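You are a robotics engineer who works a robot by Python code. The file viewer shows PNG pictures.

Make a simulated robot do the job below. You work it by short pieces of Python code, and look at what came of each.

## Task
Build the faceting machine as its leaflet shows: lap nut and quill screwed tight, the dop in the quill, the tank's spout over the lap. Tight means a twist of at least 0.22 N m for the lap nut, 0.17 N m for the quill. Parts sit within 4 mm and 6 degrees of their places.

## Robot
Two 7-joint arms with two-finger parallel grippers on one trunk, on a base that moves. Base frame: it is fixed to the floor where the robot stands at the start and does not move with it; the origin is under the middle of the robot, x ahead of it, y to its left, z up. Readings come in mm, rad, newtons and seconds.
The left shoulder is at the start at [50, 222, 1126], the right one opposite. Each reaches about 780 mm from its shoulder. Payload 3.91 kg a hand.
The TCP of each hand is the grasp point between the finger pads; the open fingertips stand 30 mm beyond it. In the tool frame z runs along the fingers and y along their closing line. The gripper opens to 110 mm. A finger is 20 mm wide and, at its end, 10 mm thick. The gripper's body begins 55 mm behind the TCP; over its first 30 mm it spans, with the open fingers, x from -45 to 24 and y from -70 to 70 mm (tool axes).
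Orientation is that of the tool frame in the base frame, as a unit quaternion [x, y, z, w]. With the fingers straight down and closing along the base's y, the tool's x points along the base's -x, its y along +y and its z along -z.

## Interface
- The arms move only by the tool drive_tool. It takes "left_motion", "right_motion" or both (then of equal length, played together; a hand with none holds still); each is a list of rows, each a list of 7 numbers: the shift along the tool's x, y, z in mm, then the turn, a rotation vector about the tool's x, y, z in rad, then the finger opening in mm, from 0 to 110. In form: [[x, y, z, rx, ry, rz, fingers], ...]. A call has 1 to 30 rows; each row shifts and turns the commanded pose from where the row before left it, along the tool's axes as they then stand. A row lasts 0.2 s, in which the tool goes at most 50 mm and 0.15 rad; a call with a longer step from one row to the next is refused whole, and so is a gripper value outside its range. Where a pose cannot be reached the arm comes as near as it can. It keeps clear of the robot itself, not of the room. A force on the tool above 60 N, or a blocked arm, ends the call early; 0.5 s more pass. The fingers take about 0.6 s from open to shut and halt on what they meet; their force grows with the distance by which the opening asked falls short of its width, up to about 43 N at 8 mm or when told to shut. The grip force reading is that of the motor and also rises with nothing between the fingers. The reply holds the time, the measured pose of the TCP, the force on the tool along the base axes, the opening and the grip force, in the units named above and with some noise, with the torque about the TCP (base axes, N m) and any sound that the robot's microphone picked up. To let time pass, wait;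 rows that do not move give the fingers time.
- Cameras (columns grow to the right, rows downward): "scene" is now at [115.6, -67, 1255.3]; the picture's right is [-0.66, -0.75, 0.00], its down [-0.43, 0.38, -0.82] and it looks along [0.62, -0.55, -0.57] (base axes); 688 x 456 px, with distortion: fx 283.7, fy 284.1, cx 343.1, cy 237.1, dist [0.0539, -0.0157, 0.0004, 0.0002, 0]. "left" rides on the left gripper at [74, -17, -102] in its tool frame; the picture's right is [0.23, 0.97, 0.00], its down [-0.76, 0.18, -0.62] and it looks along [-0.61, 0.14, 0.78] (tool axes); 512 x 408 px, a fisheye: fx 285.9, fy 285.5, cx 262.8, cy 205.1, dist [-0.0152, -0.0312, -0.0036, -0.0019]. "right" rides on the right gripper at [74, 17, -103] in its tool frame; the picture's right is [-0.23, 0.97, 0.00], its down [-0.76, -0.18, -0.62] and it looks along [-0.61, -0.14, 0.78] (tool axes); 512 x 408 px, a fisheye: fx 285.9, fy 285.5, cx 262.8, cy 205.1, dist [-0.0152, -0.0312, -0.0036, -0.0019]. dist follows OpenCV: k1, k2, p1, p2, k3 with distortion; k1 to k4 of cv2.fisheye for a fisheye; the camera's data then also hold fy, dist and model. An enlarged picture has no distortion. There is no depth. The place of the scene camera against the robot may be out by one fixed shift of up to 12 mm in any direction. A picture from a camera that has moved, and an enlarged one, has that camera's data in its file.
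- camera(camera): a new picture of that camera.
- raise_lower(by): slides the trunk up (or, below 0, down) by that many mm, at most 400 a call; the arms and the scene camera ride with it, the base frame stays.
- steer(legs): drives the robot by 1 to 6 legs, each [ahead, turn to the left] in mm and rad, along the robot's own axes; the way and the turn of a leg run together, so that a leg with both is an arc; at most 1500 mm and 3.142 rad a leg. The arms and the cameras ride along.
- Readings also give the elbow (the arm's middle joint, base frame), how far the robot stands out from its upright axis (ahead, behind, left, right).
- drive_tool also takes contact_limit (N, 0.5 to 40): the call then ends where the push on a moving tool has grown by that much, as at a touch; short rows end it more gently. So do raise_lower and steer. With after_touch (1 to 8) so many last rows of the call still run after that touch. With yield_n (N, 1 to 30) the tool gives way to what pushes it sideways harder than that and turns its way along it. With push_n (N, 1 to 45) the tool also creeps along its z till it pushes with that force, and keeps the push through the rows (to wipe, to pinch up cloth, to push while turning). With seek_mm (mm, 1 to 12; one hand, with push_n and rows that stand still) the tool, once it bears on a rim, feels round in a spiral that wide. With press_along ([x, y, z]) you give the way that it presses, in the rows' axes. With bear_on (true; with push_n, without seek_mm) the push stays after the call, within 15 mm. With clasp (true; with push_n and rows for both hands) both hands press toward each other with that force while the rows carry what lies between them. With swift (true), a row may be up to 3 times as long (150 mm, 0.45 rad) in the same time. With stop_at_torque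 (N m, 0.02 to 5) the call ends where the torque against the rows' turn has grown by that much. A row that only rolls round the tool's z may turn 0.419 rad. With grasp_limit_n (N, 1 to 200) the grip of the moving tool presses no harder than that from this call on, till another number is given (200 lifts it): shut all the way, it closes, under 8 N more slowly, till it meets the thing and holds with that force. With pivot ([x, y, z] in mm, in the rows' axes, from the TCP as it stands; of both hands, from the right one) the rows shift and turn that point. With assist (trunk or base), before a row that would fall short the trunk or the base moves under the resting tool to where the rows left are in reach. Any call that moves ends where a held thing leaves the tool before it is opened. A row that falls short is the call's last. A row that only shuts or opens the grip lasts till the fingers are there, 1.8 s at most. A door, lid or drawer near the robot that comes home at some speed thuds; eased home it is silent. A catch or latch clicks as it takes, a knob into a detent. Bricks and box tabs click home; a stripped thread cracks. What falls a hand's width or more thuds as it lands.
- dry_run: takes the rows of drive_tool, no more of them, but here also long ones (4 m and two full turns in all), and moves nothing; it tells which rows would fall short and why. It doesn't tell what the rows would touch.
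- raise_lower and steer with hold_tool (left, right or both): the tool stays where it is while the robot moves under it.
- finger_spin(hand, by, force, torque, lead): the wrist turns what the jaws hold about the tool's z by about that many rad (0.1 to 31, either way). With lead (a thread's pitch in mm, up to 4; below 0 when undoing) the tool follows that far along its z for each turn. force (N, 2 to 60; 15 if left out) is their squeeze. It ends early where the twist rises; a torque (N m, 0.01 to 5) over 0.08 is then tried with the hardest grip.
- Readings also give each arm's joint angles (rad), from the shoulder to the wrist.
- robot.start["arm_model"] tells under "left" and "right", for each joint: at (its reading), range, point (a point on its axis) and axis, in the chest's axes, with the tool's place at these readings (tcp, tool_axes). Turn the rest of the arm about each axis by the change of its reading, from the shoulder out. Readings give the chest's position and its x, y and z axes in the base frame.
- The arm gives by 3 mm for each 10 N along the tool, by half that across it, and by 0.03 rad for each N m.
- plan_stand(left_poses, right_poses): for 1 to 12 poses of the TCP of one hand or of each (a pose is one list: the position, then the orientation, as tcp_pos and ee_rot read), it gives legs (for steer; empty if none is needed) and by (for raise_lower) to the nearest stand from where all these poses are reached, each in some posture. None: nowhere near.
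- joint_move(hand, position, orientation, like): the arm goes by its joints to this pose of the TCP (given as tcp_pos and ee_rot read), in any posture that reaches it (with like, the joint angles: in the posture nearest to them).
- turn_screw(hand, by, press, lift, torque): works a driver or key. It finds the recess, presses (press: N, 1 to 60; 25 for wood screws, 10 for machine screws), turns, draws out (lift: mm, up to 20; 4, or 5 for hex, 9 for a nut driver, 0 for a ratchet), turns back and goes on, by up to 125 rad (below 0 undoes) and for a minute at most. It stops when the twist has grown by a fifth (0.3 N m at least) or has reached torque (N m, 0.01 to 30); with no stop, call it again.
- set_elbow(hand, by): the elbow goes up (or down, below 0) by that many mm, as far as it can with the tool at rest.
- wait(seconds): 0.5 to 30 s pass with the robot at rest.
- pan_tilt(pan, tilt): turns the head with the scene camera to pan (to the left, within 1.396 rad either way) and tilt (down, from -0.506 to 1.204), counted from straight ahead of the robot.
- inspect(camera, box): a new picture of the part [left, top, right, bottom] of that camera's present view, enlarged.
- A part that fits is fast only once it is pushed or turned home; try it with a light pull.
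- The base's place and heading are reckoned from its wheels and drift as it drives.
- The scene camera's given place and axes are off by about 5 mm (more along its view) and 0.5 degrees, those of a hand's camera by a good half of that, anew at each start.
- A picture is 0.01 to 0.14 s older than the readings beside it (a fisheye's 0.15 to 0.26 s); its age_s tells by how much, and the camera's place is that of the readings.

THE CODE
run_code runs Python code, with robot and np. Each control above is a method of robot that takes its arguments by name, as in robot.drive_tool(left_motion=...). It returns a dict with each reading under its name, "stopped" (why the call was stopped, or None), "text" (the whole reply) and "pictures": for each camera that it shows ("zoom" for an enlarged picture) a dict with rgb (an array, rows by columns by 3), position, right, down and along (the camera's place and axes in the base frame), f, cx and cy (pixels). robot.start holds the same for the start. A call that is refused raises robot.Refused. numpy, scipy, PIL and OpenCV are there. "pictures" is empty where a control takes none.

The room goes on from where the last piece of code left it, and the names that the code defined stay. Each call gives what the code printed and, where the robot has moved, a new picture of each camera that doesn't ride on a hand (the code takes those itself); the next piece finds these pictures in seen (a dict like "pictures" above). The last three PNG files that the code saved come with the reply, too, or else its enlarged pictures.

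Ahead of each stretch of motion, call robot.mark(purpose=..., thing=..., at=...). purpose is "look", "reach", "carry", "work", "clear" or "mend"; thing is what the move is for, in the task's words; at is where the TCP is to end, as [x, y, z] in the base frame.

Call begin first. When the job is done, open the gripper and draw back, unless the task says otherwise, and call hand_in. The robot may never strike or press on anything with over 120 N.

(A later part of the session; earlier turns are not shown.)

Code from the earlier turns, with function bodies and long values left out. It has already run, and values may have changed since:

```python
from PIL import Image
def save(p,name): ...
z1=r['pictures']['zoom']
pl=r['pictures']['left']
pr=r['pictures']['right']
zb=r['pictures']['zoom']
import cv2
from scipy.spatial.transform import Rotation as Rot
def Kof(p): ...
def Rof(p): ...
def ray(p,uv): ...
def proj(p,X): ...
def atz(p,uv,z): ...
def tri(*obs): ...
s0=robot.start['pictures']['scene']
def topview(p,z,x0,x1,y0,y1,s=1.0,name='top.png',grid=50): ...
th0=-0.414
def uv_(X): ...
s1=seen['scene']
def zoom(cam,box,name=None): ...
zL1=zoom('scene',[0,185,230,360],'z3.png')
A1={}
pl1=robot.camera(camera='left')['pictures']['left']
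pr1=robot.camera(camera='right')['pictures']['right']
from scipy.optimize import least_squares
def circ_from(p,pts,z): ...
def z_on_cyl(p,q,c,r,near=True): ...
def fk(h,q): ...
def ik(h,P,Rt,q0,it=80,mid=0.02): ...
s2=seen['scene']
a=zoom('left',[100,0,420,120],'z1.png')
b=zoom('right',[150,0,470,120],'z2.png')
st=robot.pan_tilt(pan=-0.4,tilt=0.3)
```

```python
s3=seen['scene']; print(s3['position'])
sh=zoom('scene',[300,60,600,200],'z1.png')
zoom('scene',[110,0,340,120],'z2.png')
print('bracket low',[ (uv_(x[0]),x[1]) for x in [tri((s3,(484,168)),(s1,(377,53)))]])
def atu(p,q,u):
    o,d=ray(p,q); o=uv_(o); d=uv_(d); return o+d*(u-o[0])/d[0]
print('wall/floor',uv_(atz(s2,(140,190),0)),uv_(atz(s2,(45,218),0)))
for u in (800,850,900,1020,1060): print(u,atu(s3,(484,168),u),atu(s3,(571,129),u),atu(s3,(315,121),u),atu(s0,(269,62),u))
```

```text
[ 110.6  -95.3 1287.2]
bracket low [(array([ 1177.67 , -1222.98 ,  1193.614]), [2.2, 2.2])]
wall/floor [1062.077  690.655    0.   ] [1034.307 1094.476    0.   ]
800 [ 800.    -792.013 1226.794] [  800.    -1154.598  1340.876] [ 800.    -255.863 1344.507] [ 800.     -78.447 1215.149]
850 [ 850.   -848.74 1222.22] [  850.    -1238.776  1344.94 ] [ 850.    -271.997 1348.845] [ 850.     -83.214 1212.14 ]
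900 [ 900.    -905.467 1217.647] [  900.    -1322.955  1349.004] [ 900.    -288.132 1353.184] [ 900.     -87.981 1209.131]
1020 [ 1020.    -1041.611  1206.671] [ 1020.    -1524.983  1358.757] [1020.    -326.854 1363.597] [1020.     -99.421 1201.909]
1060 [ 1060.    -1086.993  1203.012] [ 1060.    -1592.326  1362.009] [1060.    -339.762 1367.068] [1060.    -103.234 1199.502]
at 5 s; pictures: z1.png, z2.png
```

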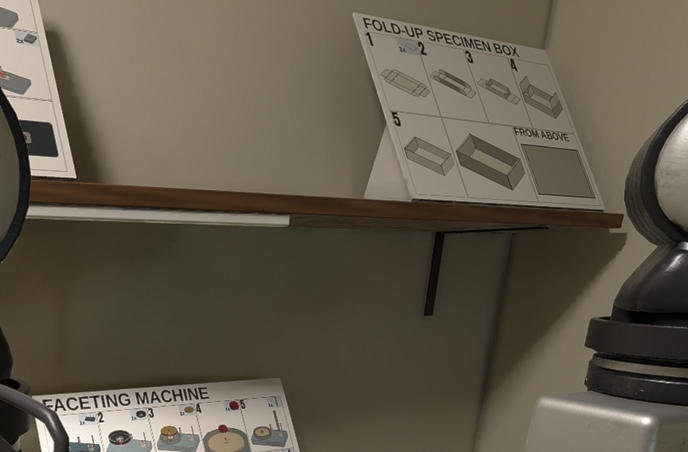

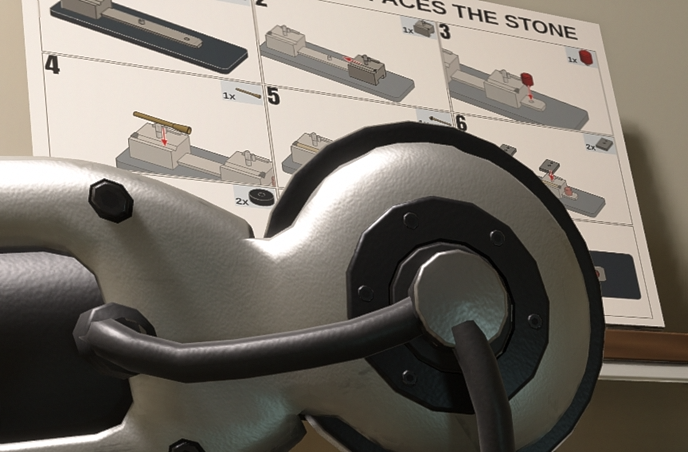

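```python
def xy_(U):
    c,s=np.cos(th0),np.sin(th0); return np.array([c*U[0]-s*U[1],s*U[0]+c*U[1],U[2]])
def simlegs(p,legs):
    x,y,h=p
    for d,t in legs:
        if abs(t)<1e-6: x+=d*np.cos(h); y+=d*np.sin(h)
        else: x+=d/t*(np.sin(h+t)-np.sin(h)); y-=d/t*(np.cos(h+t)-np.cos(h)); h+=t
    return np.array([x,y,h])
p0=st['robot x, y, heading']; tg=xy_([285,-200,0])
mk=lambda x:[[40,-x[0]],[x[1],0],[100,x[0]+(-0.40-p0[2])]]
sol=least_squares(lambda x:simlegs(p0,mk(x))[:2]-tg[:2],[0.7,200]).x; legs=[[float(a),float(b)] for a,b in mk(sol)]; print(legs)
robot.mark(purpose='reach',thing='splash pan',at=[470,-478,1118])
st=robot.steer(legs=legs); print(st['text'])
st=robot.pan_tilt(pan=-0.15,tilt=0.75)
```

```text
[[40.0, -0.7701387029333635], [217.04930264831336, 0.0], [100.0, 0.7891387029333634]]
clock: 13.8
left_tcp_pos: [334.1, -546.6, 1117.4]
left_ee_rot: [0.388, 0.922, 0.0, 0.0]
left_wrist_force: [0.1, 0.2, -0.1]
left_moment: [-0.01, 0.04, -0.01]
left_finger_gap: 110.1
left_finger_force: 0.1
left_joint angles: [2.039, 0.099, -1.464, 1.599, -1.098, 1.696, -1.585]
left_elbow: [525.3, -332.1, 1261.4]
right_tcp_pos: [87.0, -731.4, 1132.5]
right_ee_rot: [0.388, 0.922, -0.001, 0.0]
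right_wrist_force: [0.0, -0.2, -0.4]
right_moment: [0.03, 0.01, 0.0]
right_finger_gap: 110.1
right_finger_force: 0.0
right_joint angles: [-0.042, 1.857, 0.59, 2.028, -1.049, 1.899, -2.503]
right_elbow: [-176.6, -668.9, 1223.0]
trunk travel left (down, up): [-368.0, 114.0]
robot x, y, heading: [140.4, -265.3, -0.799]
stands out: [391.0, 293.0, 293.0, 574.0]
chest position: [136.6, -268.2, 1126.1]
chest axes: [[0.6985, -0.7156, 0.0], [0.7156, 0.6985, 0.0], [0.0, 0.0, 1.0]]
head pan, tilt: [-0.398, 0.302]
stops so far: 1
stopped in leg 3: the robot was blocked (the scanner: something stands in the base's way); the commanded pose is now the measured one
at 15 s; pictures: scene
```

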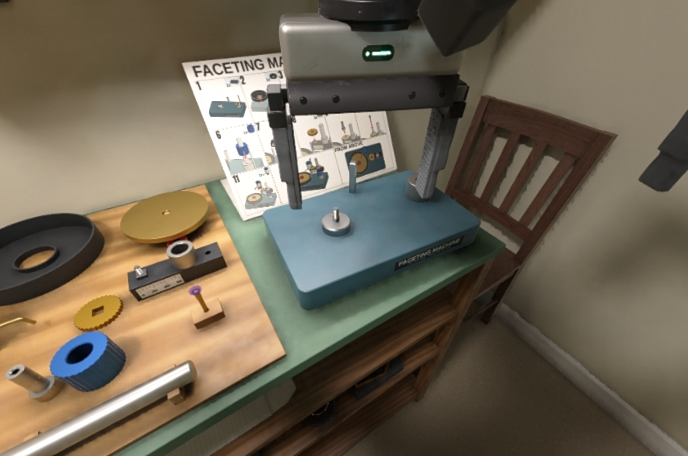

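```python
s4=seen['scene']; print(uv_(s4['position']))
A4={}
A4['lap']=zoom('scene',[105,185,240,305],'z1.png')
A4['pan']=zoom('scene',[0,200,130,340],'z2.png')
A4['spin']=zoom('scene',[300,155,440,245],'z3.png')
A4['small']=zoom('scene',[0,280,240,456])
A4['mach']=zoom('scene',[250,150,510,320])
pl4=robot.camera(camera='left')['pictures']['left']; pr4=robot.camera(camera='right')['pictures']['right']
```

```text
[ 350.931 -253.768 1241.3  ]
at 15 s; pictures: z1.png, z2.png, z3.png
```

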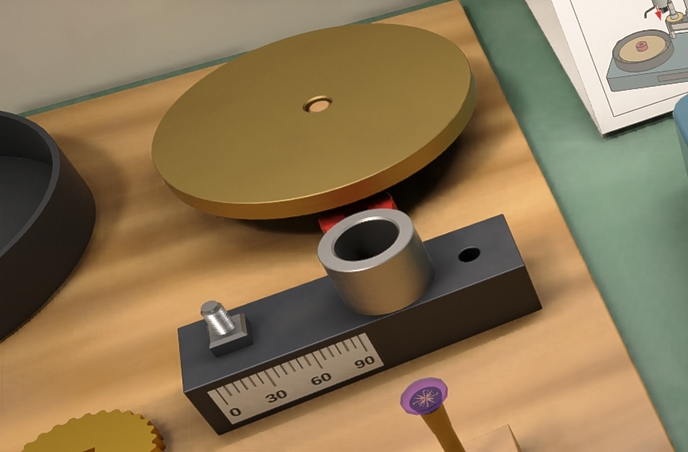

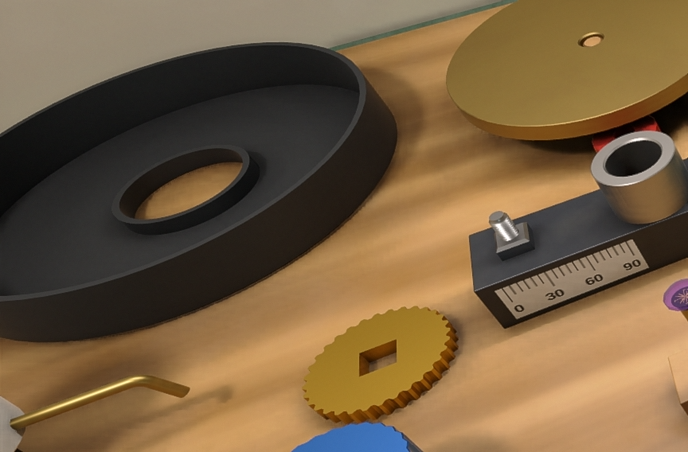

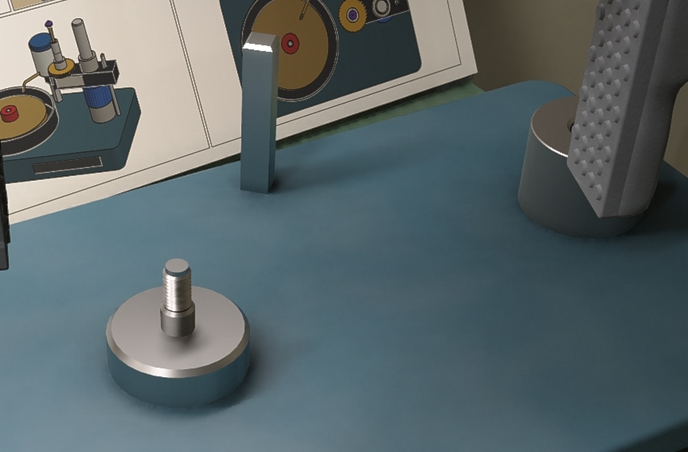

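```python
save(A4['small'],'z1.png');save(pl4,'l.png');A4['fing']=zoom('scene',[250,70,480,220],'z2.png')
```

```text
at 15 s; pictures: z1.png, l.png, z2.png
```

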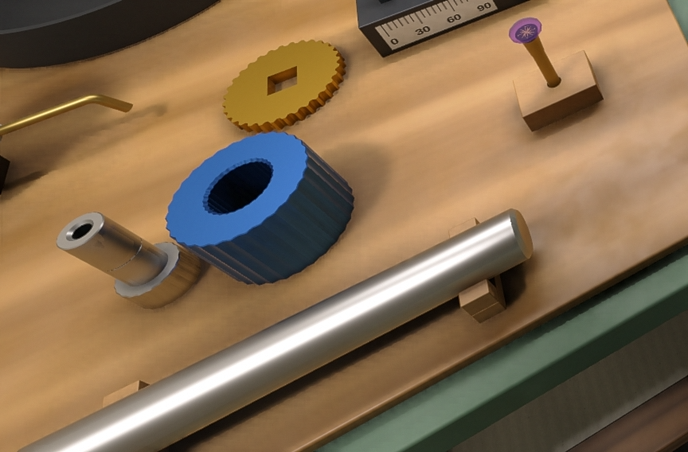

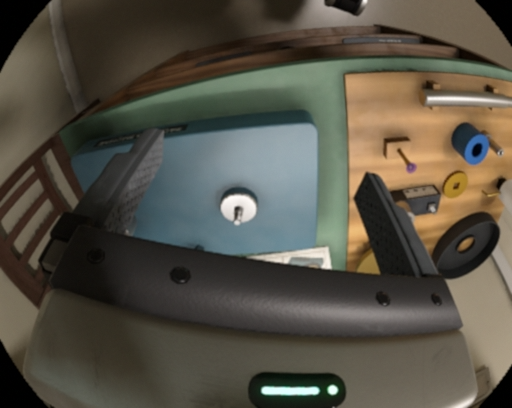

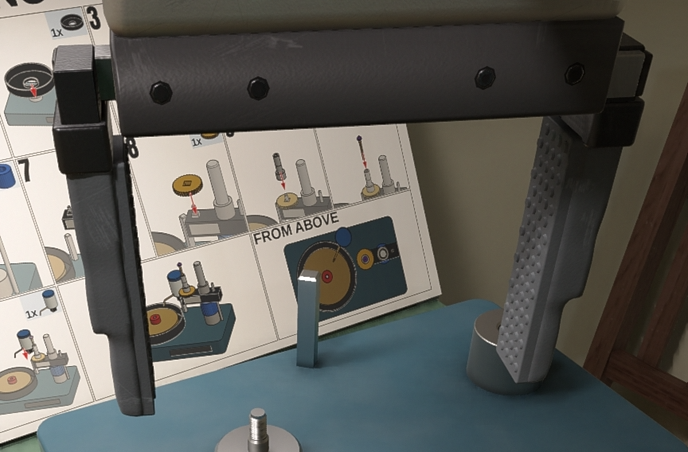

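```python
A4['Lspin']=zoom('left',[190,160,290,260],'z1.png')
A4['Lparts']=zoom('left',[380,80,512,280],'z2.png')
A4['fing2']=zoom('scene',[255,150,335,215],'z3.png')
st4=st
def pose(h,s=None):
    s=s or st; return np.array(s[h+'_tcp_pos'],float),Rot.from_quat(s[h+'_ee_rot']).as_matrix()
P,R=pose('left')
def intool(p,q,P,R,axis,val):
    o,d=ray(p,q); o=R.T@(o-P); d=R.T@d; return o+d*(val-o[axis])/d[axis]
for q in [(141,415),(120,413),(114,390),(108,340),(95,333),(85,270),(70,200),(66,175),(112,170)]: print(q,intool(A4['fing'],q,P,R,0,10))
for q in [(520,382),(545,377),(558,305),(580,296),(597,240),(620,150),(568,145)]: print(q,intool(A4['fing'],q,P,R,0,10))
```

```text
(141, 415) [10.    47.98  20.932]
(120, 413) [10.    53.598 19.595]
(114, 390) [10.    54.222 11.778]
(108, 340) [10.    53.716 -3.877]
(95, 333) [10.    56.681 -6.241]
(85, 270) [ 10.     56.524 -23.805]
(70, 200) [ 10.     57.231 -41.258]
(66, 175) [ 10.     57.169 -46.994]
(112, 170) [ 10.     46.954 -47.495]
(520, 382) [ 10.    -62.21   21.534]
(545, 377) [ 10.    -69.665  20.553]
(558, 305) [ 10.    -68.108  -3.355]
(580, 296) [ 10.    -73.883  -5.615]
(597, 240) [ 10.    -74.457 -21.838]
(620, 150) [ 10.    -74.15  -45.006]
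(568, 145) [ 10.    -60.476 -46.965]
at 15 s; pictures: z1.png, z2.png, z3.png
```

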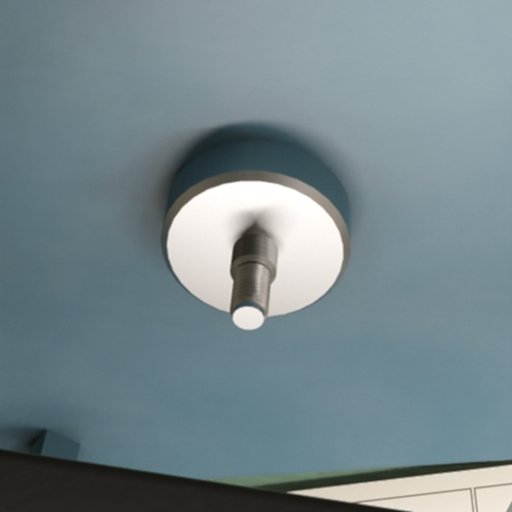

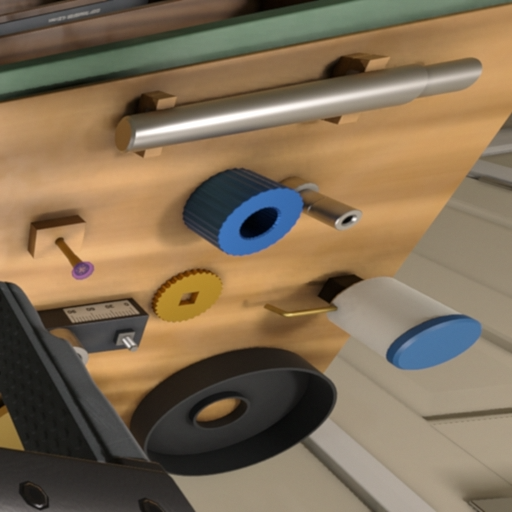

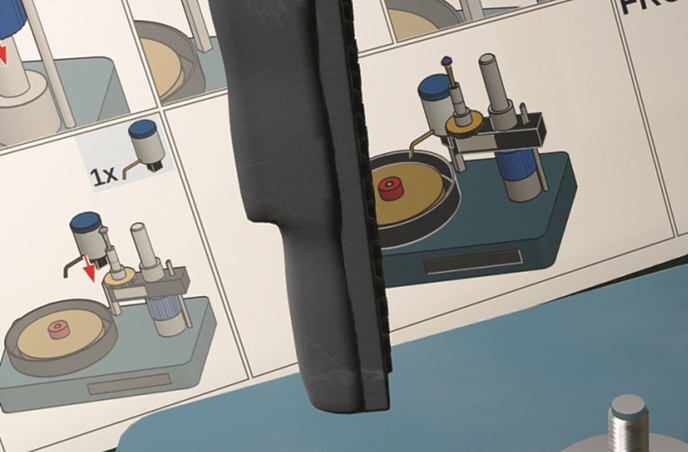

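```python
A4['Lf1']=zoom('left',[105,115,195,205]); A4['Lf2']=zoom('left',[335,160,425,250])
A4['Rf1']=zoom('right',[100,160,190,250]); A4['Rf2']=zoom('right',[340,110,430,200])
A4['fing3']=zoom('scene',[395,160,455,210],'z3.png')
def gam(im,g=0.6): return (255*(im/255.)**g).astype(np.uint8)
Image.fromarray(gam(np.hstack([A4['Lf1']['rgb'],A4['Lf2']['rgb']]))).save('z1.png')
Image.fromarray(gam(np.hstack([A4['Rf1']['rgb'],A4['Rf2']['rgb']]))).save('z2.png')
for k in A4: print(k,A4[k]['position'],A4[k]['along'],A4[k]['f'],A4[k]['cx'],A4[k]['cy'])
print(st['text'])
```

```text
lap [ 219.2 -373.5 1241.3] [ 0.427 -0.596 -0.68 ] 1080.3 978.9 196.6
pan [ 219.2 -373.5 1241.3] [ 0.427 -0.596 -0.68 ] 943.4 1168.5 120.3
spin [ 219.2 -373.5 1241.3] [ 0.427 -0.596 -0.68 ] 1400.6 212.3 408.0
small [ 219.2 -373.5 1241.3] [ 0.427 -0.596 -0.68 ] 749.3 910.1 -108.2
mach [ 219.2 -373.5 1241.3] [ 0.427 -0.596 -0.68 ] 760.1 248.0 231.6
fing [ 219.2 -373.5 1241.3] [ 0.427 -0.596 -0.68 ] 856.6 279.4 499.6
Lspin [ 270.8 -507.  1220.4] [ 0.525 -0.336 -0.782] 1410.7 373.9 230.0
Lparts [ 270.8 -507.  1220.4] [ 0.525 -0.336 -0.782] 439.6 -172.9 334.1
fing2 [ 219.2 -373.5 1241.3] [ 0.427 -0.596 -0.68 ] 1986.5 678.8 606.0
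Lf1 [ 270.8 -507.  1220.4] [ 0.525 -0.336 -0.782] 1251.9 814.7 489.2
Lf2 [ 270.8 -507.  1220.4] [ 0.525 -0.336 -0.782] 1303.3 -337.2 256.1
Rf1 [  48.2 -666.5 1234.8] [ 0.322 -0.534 -0.782] 1298.6 850.0 256.4
Rf2 [  48.2 -666.5 1234.8] [ 0.322 -0.534 -0.782] 1191.1 -330.2 506.7
fing3 [ 219.2 -373.5 1241.3] [ 0.427 -0.596 -0.68 ] 2581.5 -395.6 696.5
clock: 15.1
left_tcp_pos: [334.2, -546.6, 1117.4]
left_ee_rot: [0.388, 0.922, 0.0, 0.0]
left_wrist_force: [0.6, -0.5, 0.6]
left_moment: [0.01, -0.02, 0.0]
left_finger_gap: 110.1
left_finger_force: 0.1
left_joint angles: [2.039, 0.099, -1.464, 1.599, -1.098, 1.696, -1.585]
left_elbow: [525.3, -332.1, 1261.4]
right_tcp_pos: [87.1, -731.4, 1132.6]
right_ee_rot: [0.388, 0.922, -0.001, 0.0]
right_wrist_force: [-0.1, 0.5, 0.9]
right_moment: [-0.03, -0.03, -0.01]
right_finger_gap: 110.1
right_finger_force: 0.1
right_joint angles: [-0.042, 1.857, 0.59, 2.028, -1.049, 1.899, -2.503]
right_elbow: [-176.6, -668.9, 1223.0]
trunk travel left (down, up): [-368.0, 114.0]
robot x, y, heading: [140.4, -265.3, -0.799]
stands out: [391.0, 293.0, 293.0, 574.0]
chest position: [136.6, -268.2, 1126.1]
chest axes: [[0.6985, -0.7156, 0.0], [0.7156, 0.6985, 0.0], [0.0, 0.0, 1.0]]
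head pan, tilt: [-0.152, 0.749]
stops so far: 1
at 15 s; pictures: z3.png, z1.png, z2.png
```

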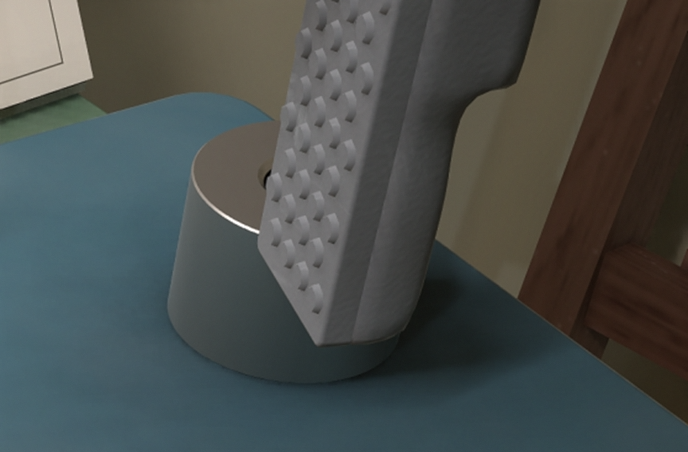

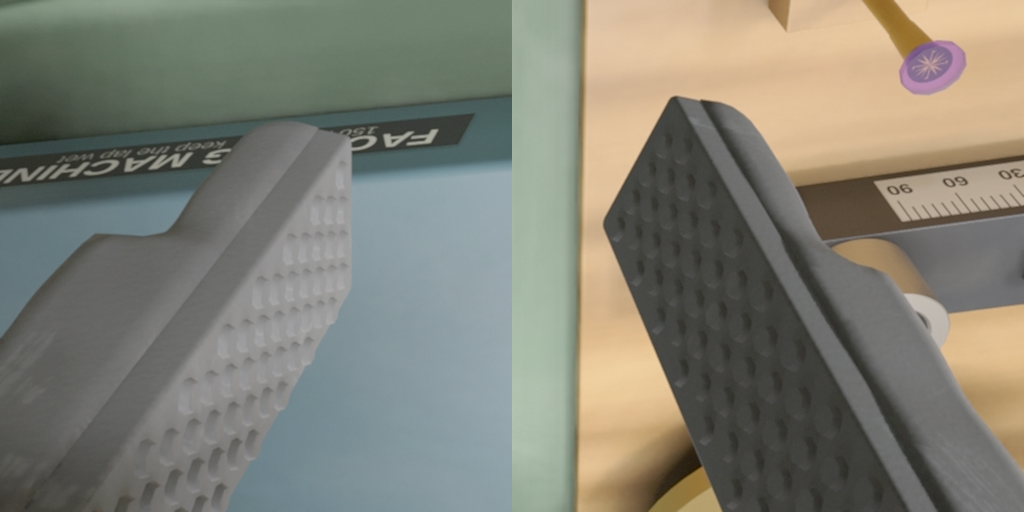

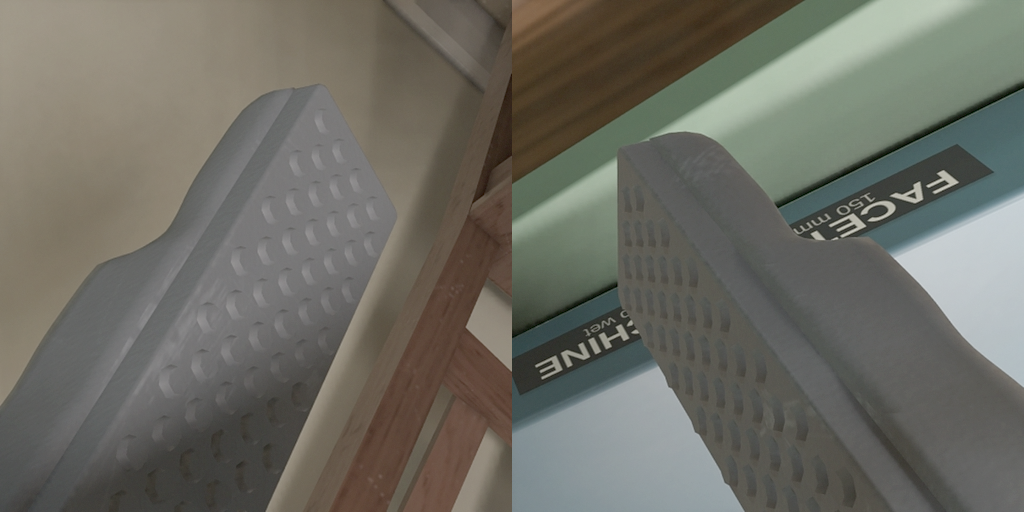

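```python
import copy
def ortho(M):
    U,_,V=np.linalg.svd(M); return U@V
CAL={'scene':np.zeros(6),'left':np.zeros(6),'right':np.zeros(6),'shift':np.zeros(3)}
STAND={0:np.array([3.1,1.3,-0.001]),1:np.array([4.3,1.3,-0.419]),4:np.array([140.4,-265.3,-0.799])}
DR={k:np.zeros(3) for k in STAND}; REF=4
def Rz(a): return np.array([[np.cos(a),-np.sin(a),0],[np.sin(a),np.cos(a),0],[0,0,1]])
def tag(p,cam,stand): p['cam']=cam; p['stand']=stand; return p
def cpose(p,CAL,DR):
    if 'R0' not in p: p['R0']=ortho(Rof(p))
    R=p['R0']; c=CAL[p['cam']]; o=np.array(p['position'])+R@c[:3]; R=R@cv2.Rodrigues(np.array(c[3:]))[0]
    S=STAND[p['stand']]
    if p['cam']=='scene': o=o+Rz(S[2])@CAL['shift']
    d=DR[p['stand']]; b=np.array([S[0],S[1],0]); Q=Rz(d[2])
    return b+Q@(o-b)+[d[0],d[1],0],Q@R
def fix(p):
    o,R=cpose(p,CAL,DR); q=dict(p); q['position']=o; q['right'],q['down'],q['along']=R.T; return q
for p in (s0,z1,zb): tag(p,'scene',0)
tag(pl,'left',0);tag(pr,'right',0);tag(pl1,'left',1);tag(pr1,'right',1);tag(pl4,'left',4);tag(pr4,'right',4);tag(s4,'scene',4)
for p in (s1,s2,s3,zL1,sh): tag(p,'scene',1)
for k,p in A1.items(): tag(p,{'lf':'left','rf':'right'}.get(k,'scene'),1)
for k,p in A4.items(): tag(p,{'L':'left','R':'right'}.get(k[0],'scene'),4)
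OBS=[];KN=[]
def ob(p,sig=1.2,**kw):
    for k,q in kw.items(): OBS.append((k,p,np.array(q,float),sig))
ob(z1,lap=(394,80),bush=(446,124),gem=(492,179),blue=(320,234),quill=(246,231),gear=(302,208),hub=(179,126),hstud=(375,142),hhole=(483,147),bFR=(644,318))
ob(zb,stud=(234,204),sock=(449,177),rod=(532,41))
ob(A1['lap'],lap=(311,153),bush=(474,251),hstud=(263,344))
ob(A1['pan'],hub=(366,187),quill=(522,360),gear=(658,284))
ob(A1['mach'],stud=(180,297),sock=(426,222),rod=(472,50),post=(212,181))
ob(A4['lap'],lap=(318,104),bush=(366,240),hstud=(211,307),hhole=(469,254),gem=(424,396))
ob(A4['pan'],hub=(182,184),gear=(378,352))
ob(A4['small'],blue=(238,186),quill=(80,231),gear=(283,80))
ob(A4['spin'],stud=(177,266),post=(260,39))
ob(A4['Lspin'],stud=(248,317))
ob(A4['Lparts'],gem=(83,270),blue=(260,222),quill=(348,219),gear=(189,298),hub=(220,410),hstud=(133,346))
ob(A4['Lf2'],gem=(421,67))
ob(pr,blue=(329.5,234),gem=(248,236),bFR=(210,144),sock=(24,219))
ob(A1['rf'],bFR=(313,406))
P,R=pose('left',st4)
for p,q,X in [('Lf1',(351,135),(10,-55.5,30)),('Lf1',(352,286),(-10,-55.5,30)),('Lf2',(162,95),(10,55.5,30)),('Lf2',(90,222),(-10,55.5,30)),('fing3',(317,346),(10,-55.5,30)),('fing3',(257,245),(-10,-55.5,30)),('fing2',(388,410),(10,55.5,30))]: KN.append((P+R@np.array(X),A4[p],np.array(q,float),3.))
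P,R=pose('right',st4)
for p,q,X in [('Rf1',(323,83),(10,-55.5,30)),('Rf1',(398,215),(-10,-55.5,30)),('Rf2',(105,147),(10,55.5,30)),('Rf2',(106,299),(-10,55.5,30))]: KN.append((P+R@np.array(X),A4[p],np.array(q,float),3.))
PT={}
def camdir(p,q):
    o,d=ray(p,q); n=np.linalg.solve(Rof(p),d); return n/n[2]
def BA(verbose=True,thr=3):
    names=sorted({o[0] for o in OBS}); names=[n for n in names if sum(o[0]==n for o in OBS)>1]
    for n in names:
        if n not in PT: PT[n]=tri(*[(fix(o[1]),o[2]) for o in OBS if o[0]==n])[0]
    sts=[k for k in STAND if k!=REF]
    x0=np.r_[CAL['scene'],CAL['left'],CAL['right'],CAL['shift'],np.concatenate([DR[k] for k in sts]),np.concatenate([PT[n] for n in names])]
    O=[(o[0],o[1],camdir(o[1],o[2]),o[3]) for o in OBS if o[0] in names]; Kn=[(o[0],o[1],camdir(o[1],o[2]),o[3]) for o in KN]
    Z={k:np.zeros(3) for k in STAND}
    def un(x):
        C={'scene':x[0:6],'left':x[6:12],'right':x[12:18],'shift':x[18:21]}; D={k:x[21+3*i:24+3*i] for i,k in enumerate(sts)}; D[REF]=np.zeros(3)
        b=21+3*len(sts); return C,D,{n:x[b+3*i:b+3*i+3] for i,n in enumerate(names)}
    def res(x):
        C,D,Pp=un(x); r=[]; cache={}
        for n,p,d,s in O:
            if id(p) not in cache: cache[id(p)]=cpose(p,C,D)
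            o,R=cache[id(p)]; c=R.T@(Pp[n]-o); r+=list((c[:2]/c[2]-d[:2])/np.hypot(s/p['f']*(d@d if p.get('model')=='fisheye' else 1),0.0005))
        for X,p,d,s in Kn:
            o,R=cpose(p,C,Z); c=R.T@(X-o); r+=list((c[:2]/c[2]-d[:2])*p['f']/s)
        r+=list(C['scene']/[4,4,6,.007,.007,.007])+list(C['left']/[2,2,3,.004,.004,.004])+list(C['right']/[2,2,3,.004,.004,.004])+list(C['shift']/6)
        for k in sts: r+=list(D[k]/[10,10,0.02])
        return np.array(r)
    s=least_squares(res,x0,loss='soft_l1',f_scale=2,x_scale='jac'); C,D,Pp=un(s.x); CAL.update(C);DR.update(D);PT.update(Pp)
    r=res(s.x); print('rms',np.sqrt(np.mean(r**2)))
    for i,o in enumerate(O+Kn):
        if np.abs(r[2*i:2*i+2]).max()>thr: print('  out',o[0],o[1]['cam'],o[1]['stand'],r[2*i:2*i+2])
    if verbose:
        for k,v in CAL.items(): print(k,v[:3],np.degrees(v[3:]))
        print(DR)
        for n in names: print(n,PT[n],uv_(PT[n]))
BA()
```

```text
rms 0.6023938300398204
scene [-7.206  5.703 -6.619] [ 0.116 -0.355 -0.404]
left [-1.001 -3.443  0.837] [-0.084  0.043  0.04 ]
right [ 3.391 -0.404  4.809] [ 0.186 -0.026  0.036]
shift [-3.166  0.593 -1.425] []
{0: array([ 3.808, -3.085,  0.   ]), 1: array([ 2.015, -3.802,  0.003]), 4: array([0., 0., 0.])}
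bFR [ 386.554 -456.637  859.503] [ 537.591 -262.559  859.503]
blue [ 563.335 -307.203  905.783] [639.324 -54.634 905.783]
bush [ 615.584 -466.714  918.193] [ 751.327 -179.652  918.193]
gear [ 652.015 -343.153  869.126] [734.974 -51.874 869.126]
gem [ 521.704 -433.388  920.855] [ 651.971 -186.907  920.855]
hhole [ 604.675 -498.616  889.774] [ 754.172 -213.247  889.774]
hstud [ 639.557 -410.626  911.053] [ 750.711 -118.658  911.053]
hub [ 847.938 -328.68   872.232] [908.523  40.191 872.232]
lap [ 754.916 -515.177  895.824] [ 898.383 -167.971  895.824]
post [ 499.783 -776.763  972.692] [ 770.033 -510.091  972.692]
quill [ 582.853 -261.326  918.048] [638.738  -4.782 918.048]
rod [ 371.134 -884.398 1041.352] [ 695.551 -660.386 1041.352]
sock [ 383.808 -848.368  940.441] [ 692.661 -622.301  940.441]
stud [ 456.905 -665.462  948.13 ] [ 686.004 -425.442  948.13 ]
at 15 s; pictures: none, as the robot has not moved
```

```python
from scipy.ndimage import map_coordinates, gaussian_filter
def circpts(c,r,a): return np.stack([c[0]+r*np.cos(a),c[1]+r*np.sin(a),np.full_like(a,c[2])],1)
def edge_search(p,uv,nrm,w):
    if 'sm' not in p: p['sm']=gaussian_filter(np.sqrt(p['rgb'].astype(float))*16,(0.8,0.8,0))
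    t=np.arange(-w-1,w+1.01,0.25); S=uv[:,None]+t[None,:,None]*nrm[:,None]
    V=np.stack([map_coordinates(p['sm'][...,k],[S[...,1],S[...,0]],order=1,mode='nearest') for k in range(3)],-1)
    G=np.linalg.norm(V[:,8:]-V[:,:-8],axis=2); tt=t[4:-4]; i=(G*np.exp(-0.5*(tt/w)**2)).argmax(1)
    H,W=p['rgb'].shape[:2]; ok=(uv[:,0]>3)&(uv[:,0]<W-4)&(uv[:,1]>3)&(uv[:,1]<H-4)&(G.max(1)>4)&(i>0)&(i<len(tt)-1)
    return uv+tt[i][:,None]*nrm,ok
def fitcirc(p,c,r,arc=None,w=(6,3,2),fixr=False,n=90):
    # horizontal circle at height c[2]; arc: list of (from,to) degrees, 0 = toward the camera
    c=np.array(c,float)
    for ww in w:
        a0=np.arctan2(p['position'][1]-c[1],p['position'][0]-c[0])
        a=a0+np.radians(np.concatenate([np.linspace(*x,n) for x in (arc or [(-180,178)])]))
        uv=proj(p,circpts(c,r,a)); tn=proj(p,circpts(c,r,a+0.01))-uv; tn/=np.linalg.norm(tn,axis=1)[:,None]; nr=np.c_[tn[:,1],-tn[:,0]]
        E,ok=edge_search(p,uv,nr,ww)
        f=lambda x:((proj(p,circpts([x[0],x[1],c[2]],r if fixr else x[2],a))-E)*nr).sum(1)[ok]
        s=least_squares(f,[c[0],c[1],r],loss='cauchy',f_scale=0.7); c[:2]=s.x[:2]; r=r if fixr else s.x[2]
    return c,r,float(np.median(np.abs(s.fun)))
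def overlay(p,name,circs=(),lines=(),pts=(),g=0.8,sc=1):
    im=gam(p['rgb'],g); im=cv2.resize(im,None,fx=sc,fy=sc,interpolation=cv2.INTER_CUBIC)
    T=lambda X:(((proj(p,X)+0.5)*sc-0.5)*16).astype(np.int32)
    for c,r in circs:
        for q in T(circpts(c,r,np.linspace(0,2*np.pi,48))): cv2.circle(im,tuple(int(v) for v in q),12,(0,255,0),-1,cv2.LINE_AA,4)
    for L in lines: cv2.polylines(im,[T(np.array(L))],False,(255,0,255),1,cv2.LINE_AA,4)
    for X in pts: cv2.drawMarker(im,tuple(int(v) for v in (T(X)[0]+8)//16),(255,0,0),cv2.MARKER_CROSS,9,1)
    if name: Image.fromarray(im).save(name)
    return im
def wz(c,z): return np.array([c[0],c[1],z],float)
p=fix(A4['lap']); cl,rl,e=fitcirc(p,PT['lap'],70,w=(12,5,2)); print('lap',cl,rl,e,z_on_cyl(p,(300,216),cl,rl+0.3),z_on_cyl(p,(300,199),cl,rl))
overlay(p,'z1.png',[(cl,rl),(cl-[0,0,10],rl)])
p=fix(A4['pan']); cb,rb,e=fitcirc(p,wz(PT['hub'],860),90,arc=[(-50,75)],w=(12,5,2)); print('pan bottom',cb,rb,e, z_on_cyl(p,(200,243),cb,rb))
ch,rh,e=fitcirc(p,PT['hub'],30,w=(6,3,2)); print('hub',ch,rh,e)
overlay(p,'z2.png',[(cb,rb),(cb+[0,0,30],rb),(ch,rh)],g=0.6)
p=fix(A4['spin']); S=PT['stud']; print('stud base',z_on_cyl(p,(178,337),S,6.2),z_on_cyl(p,(178,317),S,6.2))
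for z in (918,920,922,924): print(fitcirc(p,wz(S,z),24),fitcirc(fix(A4['Lspin']),wz(S,z),23.5))
print(z_on_cyl(p,(178,407),S,25),z_on_cyl(p,(178,377),S,25))
```

```text
lap [ 754.964 -514.852  895.824] 74.906939329003 0.21061265021355885 [ 696.01  -468.155  885.37 ] [ 693.994 -471.335  895.096]
pan bottom [ 848.999 -329.35   860.   ] 92.04109119965075 0.31144211838632946 [ 757.259 -321.917  894.521]
hub [ 848.347 -329.092  872.232] 27.832898215000554 0.29276741039450777
stud base [ 453.08  -660.583  921.478] [ 452.968 -660.672  930.585]
(array([ 458.197, -666.988,  918.   ]), np.float64(25.891664976219285), 0.23797387526178176) (array([ 459.192, -667.223,  918.   ]), np.float64(24.229528301483697), 0.14160879317345143)
(array([ 458.253, -667.12 ,  920.   ]), np.float64(23.967451104219226), 0.05803855524728149) (array([ 457.922, -666.163,  920.   ]), np.float64(24.071961312493258), 0.03911480051857037)
(array([ 456.767, -665.214,  922.   ]), np.float64(23.818113115176295), 0.04893998894072804) (array([ 456.654, -665.091,  922.   ]), np.float64(23.909161264494802), 0.012998826174444401)
(array([ 455.275, -663.288,  924.   ]), np.float64(23.665867010431572), 0.009471259792461967) (array([ 455.385, -664.023,  924.   ]), np.float64(23.744513187672126), 0.09052424797190152)
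[ 441.915 -645.455  905.058] [ 441.738 -645.588  919.177]
at 15 s; pictures: z1.png, z2.png
```

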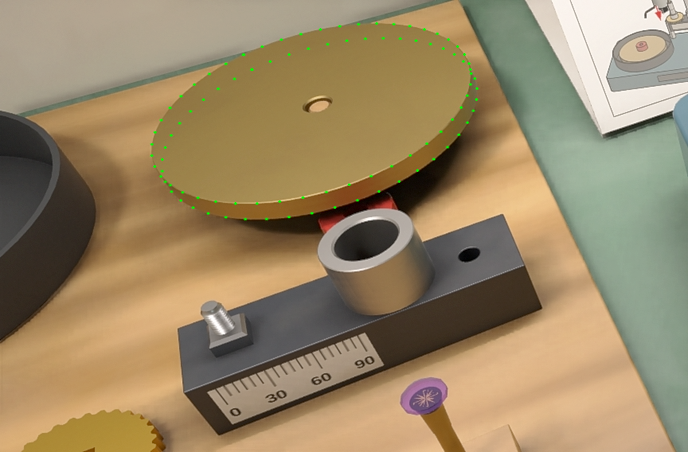

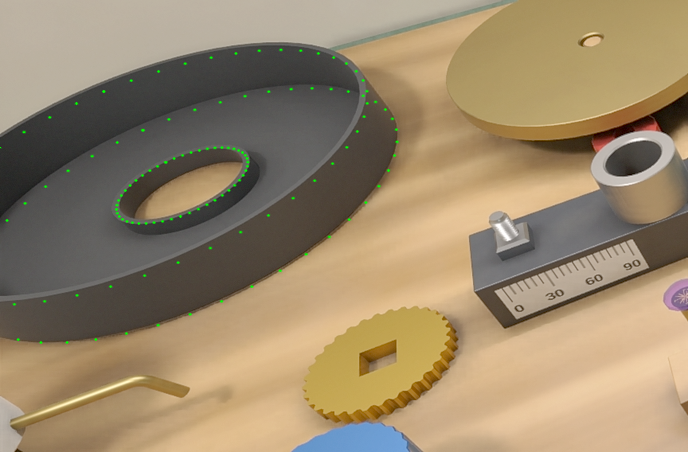

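```python
ob(s4,sig=0.7,lTL=(183,63.5),lBL=(245,219)); ob(s1,sig=0.7,lTL=(187,101),lTR=(313,88)); ob(s0,sig=0.7,lTL=(347,97)); ob(z1,lBL=(528,120)); ob(A4['lap'],lBL=(604,133)); ob(s3,sig=.7,lTR=(418,197)); ob(pl4,lBL=(329,246))
BA(False)
for n in ('lTL','lTR','lBL'): print(n,PT[n],uv_(PT[n]))
print('BR',uv_(atz(fix(A4['spin']),(478,75),PT['lBL'][2])))
im=topview(fix(s4),860,250,1000,-1000,-150,1.0,grid=100)
p=fix(A4['lap'])
for n,q,z in [('board BR',(458,1),860),('head FLb',(220,433),860),('head FRb',(541,308),860),('head FLt',(184,390),890),('head FRt',(528,264),890),('head BRt',(503,214),890),('head BLt',(178,329),890)]: print(n,atz(p,q,z),uv_(atz(p,q,z)))
print('wall',uv_(atz(p,(200,62),855)))
```

```text
rms 0.6171422840301467
lTL [ 795.176 -667.059 1114.639] [ 996.34  -290.826 1114.639]
lTR [  635.306 -1036.445  1114.813] [ 998.57  -693.317 1114.813]
lBL [ 665.715 -614.889  853.473] [ 856.829 -295.143  853.473]
BR [ 865.27  -711.664  853.473]
board BR [ 839.995 -642.475  860.   ] [1027.483 -250.289  860.   ]
head FLb [ 630.445 -385.792  860.   ] [732.379 -99.588 860.   ]
head FRb [ 579.749 -508.972  860.   ] [ 735.518 -232.756  860.   ]
head FLt [ 630.074 -385.502  890.   ] [731.922 -99.472 890.   ]
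head FRt [ 577.526 -510.185  890.   ] [ 733.97 -234.76  890.  ]
head BRt [ 614.029 -523.48   890.   ] [ 772.738 -232.248  890.   ]
head BLt [ 664.588 -399.461  890.   ] [769.136 -98.367 890.   ]
wall [1043.936 -102.015  855.   ]
at 15 s; pictures: top.png
```

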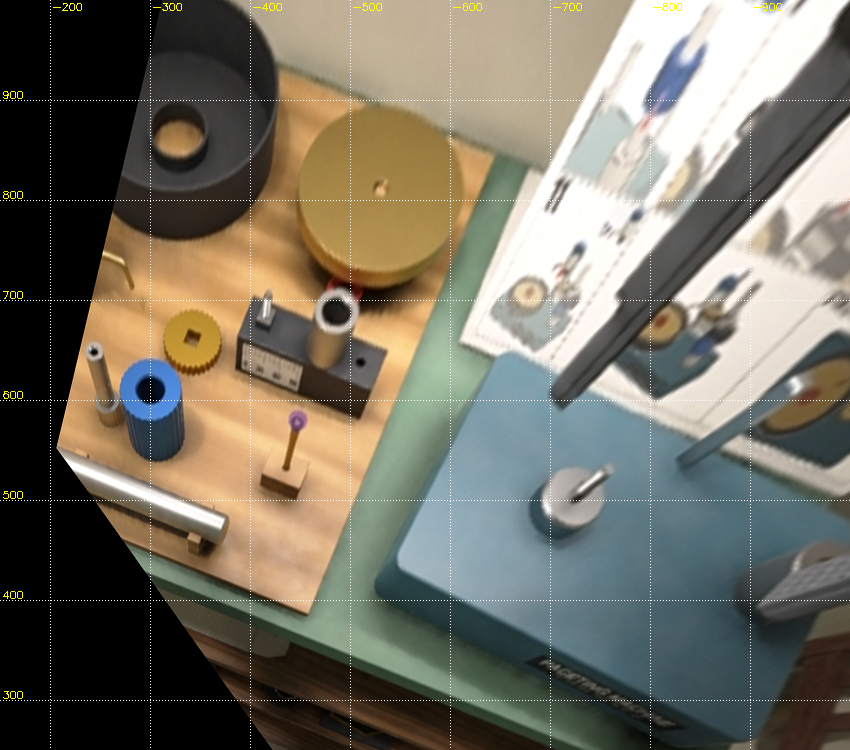

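```python
from scipy.spatial.transform import Slerp
from scipy.ndimage import gaussian_filter1d
D=np.radians
def dirT(a): return np.array([np.cos(th0+D(a)),np.sin(th0+D(a)),0])
UP=np.array([0,0,1.])
def down(cam,lean=0,to=0):
    # fingers down, tool x (camera side) toward table angle cam; then the fingers lean by lean deg toward table angle to
    x=dirT(cam); z=-UP; R=np.array([x,np.cross(z,x),z]).T
    return Rot.from_rotvec(np.cross(z,dirT(to))*D(lean)).as_matrix()@R
GR={'left':110.,'right':110.}
def path(P0,R0,g0,wps,v=42,w=0.135,blend=18,n=None):
    Ps=[np.array(P0,float)]+[np.array(x[0],float) for x in wps]; Rs=[R0]; gs=[g0]
    for x in wps: Rs.append(Rs[-1] if x[1] is None else x[1]); gs.append(gs[-1] if len(x)<3 or x[2] is None else x[2])
    L=[max(np.linalg.norm(Ps[i+1]-Ps[i])/(wps[i][3] if len(wps[i])>3 else v),Rot.from_matrix(Rs[i].T@Rs[i+1]).magnitude()/w,0.05) for i in range(len(wps))]
    T=np.r_[0,np.cumsum(L)]; sl=Slerp(T,Rot.from_matrix(Rs)); 
    sig=0.7; pad=1.0; tt=np.arange(-4,T[-1]+4,0.02); tc=np.clip(tt,0,T[-1])
    Pd=np.stack([np.interp(tc,T,[p[k] for p in Ps]) for k in range(3)],1); Q=sl(tc).as_quat()
    for i in range(1,len(Q)):
        if Q[i]@Q[i-1]<0: Q[i]*=-1
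    ker=np.hanning(int(2*1.4/0.02)|1); ker/=ker.sum(); sm=lambda A:np.stack([np.convolve(np.pad(A[:,k],len(ker)//2,mode='edge'),ker,'valid') for k in range(A.shape[1])],1)
    Pd=sm(Pd); Q=sm(Q); N=n or int(np.ceil(T[-1]+2*0.8)); ts=np.linspace(-0.8,T[-1]+0.8,N+1)[1:]; out=[]
    for t in ts:
        i=int(np.searchsorted(tt,t)); out.append((Pd[i],Rot.from_quat(Q[i]).as_matrix(),float(np.interp(t,T,gs))))
    out[-1]=(Ps[-1],Rs[-1],float(gs[-1])); return out
def torows(P0,R0,poses):
    rows=[]
    for P,R,g in poses:
        rows.append([float(x) for x in np.r_[R0.T@(P-P0),Rot.from_matrix(R0.T@R).as_rotvec(),g]]); P0,R0=P,R
    return rows
def plan(h,wps,**k):
    P0,R0=pose(h); return torows(P0,R0,path(P0,R0,GR[h],wps,**k))
def rep(hs=('left','right')):
    for h in hs:
        P,R=pose(h); print(h,'P',P,'uv',uv_(P),'z',uv_(R[:,2]),'cam %.1f'%np.degrees(np.arctan2(*uv_(R[:,0])[[1,0]])),'F',st[h+'_wrist_force'],'M',st[h+'_moment'],'gap',st[h+'_finger_gap'],st[h+'_finger_force'],'q',st[h+'_joint angles'])
    L=st['text'].split('\n'); i=max(k for k,l in enumerate(L) if l.startswith('head pan')); print('t',st['clock'],'chest',st['chest position'],'|',' | '.join(L[i+1:]))
def drive(left=None,right=None,**k):
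    global st
    a={}
    if left is not None: a['left_motion']=left
    if right is not None: a['right_motion']=right
    st=robot.drive_tool(**a,**k)
    for h,rw in (('left',left),('right',right)):
        if rw is not None: GR[h]=rw[-1][6]
    rep([h for h,rw in (('left',left),('right',right)) if rw is not None]); return st
def dry(left=None,right=None):
    a={}
    if left is not None: a['left_motion']=left
    if right is not None: a['right_motion']=right
    r=robot.dry_run(**a); print('DRY',len(left or right),r['text']); return r
def hz(cam,X,half,name=None):
    # enlarged picture round the point X, half = half width in px of the plain picture
    p=tag(robot.camera(camera=cam)['pictures'][cam],cam,REF); q=proj(fix(p),X)[0]; H,W=p['rgb'].shape[:2]; hy=half*(0.66 if cam=='scene' else 1)
    q=np.clip(q,[half,hy],[W-half,H-hy])
    z=tag(zoom(cam,[q[0]-half,q[1]-hy,q[0]+half,q[1]+hy],name),cam,REF); z['full']=p
    z['st']=st
    return z
cpan=wz((cb+ch)/2,860)
Gp=cpan+90.5*dirT(205); Rp=down(295)
rows=plan('left',[(wz(Gp,1010),Rp,40),(wz(Gp,950),None,40,30)])
r=dry(left=rows); print(r.keys())
```

```text
DRY 22 every row is in reach
dict_keys(['stopped', 'text', 'every row is in reach', 'pictures'])
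at 15 s; pictures: scene
```

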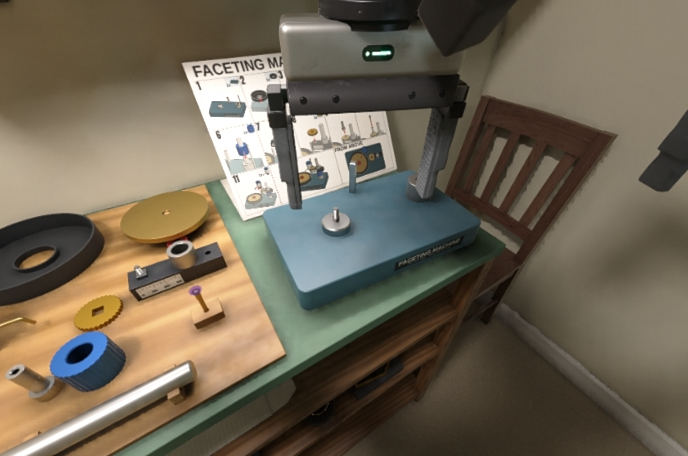

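```python
robot.mark(purpose='reach',thing='splash pan',at=list(wz(Gp,898)))
drive(left=rows)
B={}
B['pan']=hz('left',wz(cpan,872),110,'z1.png'); save(B['pan']['full'],'l.png')
B['lap']=hz('left',xy_([800,-140,880]),70,'z2.png')
overlay(fix(B['pan']),'z1.png',[(ch,rh),(wz(cpan,894),92)]);
```

```text
left P [ 758.2 -330.4  951.1] uv [827.058   2.517 951.1  ] z [-0.005 -0.002 -1.   ] cam -64.9 F [-0.3, 0.1, -0.4] M [0.02, 0.02, -0.03] gap 40.0 0.2 q [1.845, 1.086, -1.915, 1.443, -1.428, 1.489, -0.419]
t 19.9 chest [136.6, -268.2, 1125.9] | stops so far: 1
at 20 s; pictures: scene, l.png, z2.png, z1.png
```

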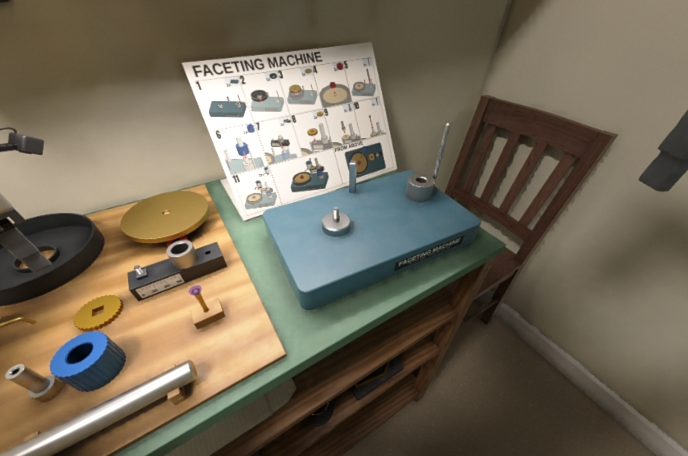

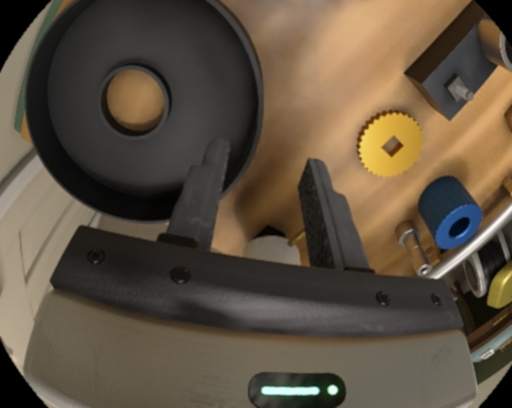

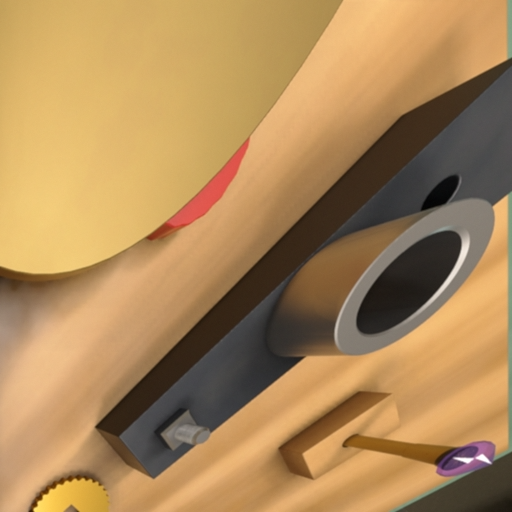

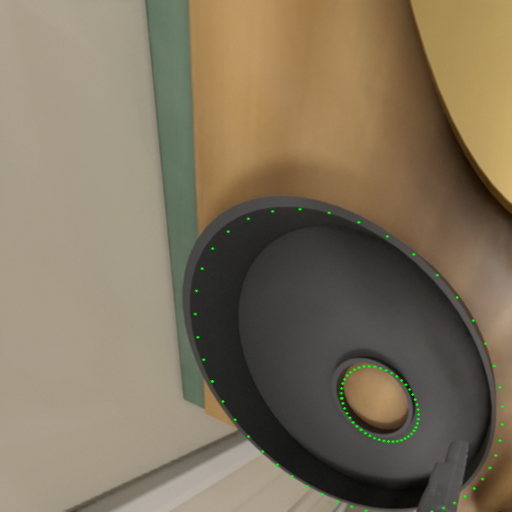

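```python
def mosaic(ps,name,g=0.8,cols=2):
    ims=[gam(p['rgb'],g) if isinstance(p,dict) else p for p in ps]
    while len(ims)%cols: ims.append(np.zeros_like(ims[0]))
    Image.fromarray(np.vstack([np.hstack(ims[i:i+cols]) for i in range(0,len(ims),cols)])).save(name)
B['hub']=hz('left',PT['hub'],45); B['gear']=hz('left',PT['gear'],42); B['hstud']=hz('left',PT['hstud'],40); B['blue']=hz('left',(PT['blue']+PT['quill'])/2,45)
mosaic([B['hub'],B['gear'],B['hstud'],B['blue']],'z1.png')
B['ssock']=hz('scene',PT['sock']+[0,0,35],70,'z2.png')
B['leaf']=zoom('scene',[335,130,400,185],'z3.png')
```

```text
at 20 s; pictures: z1.png, z2.png, z3.png
```

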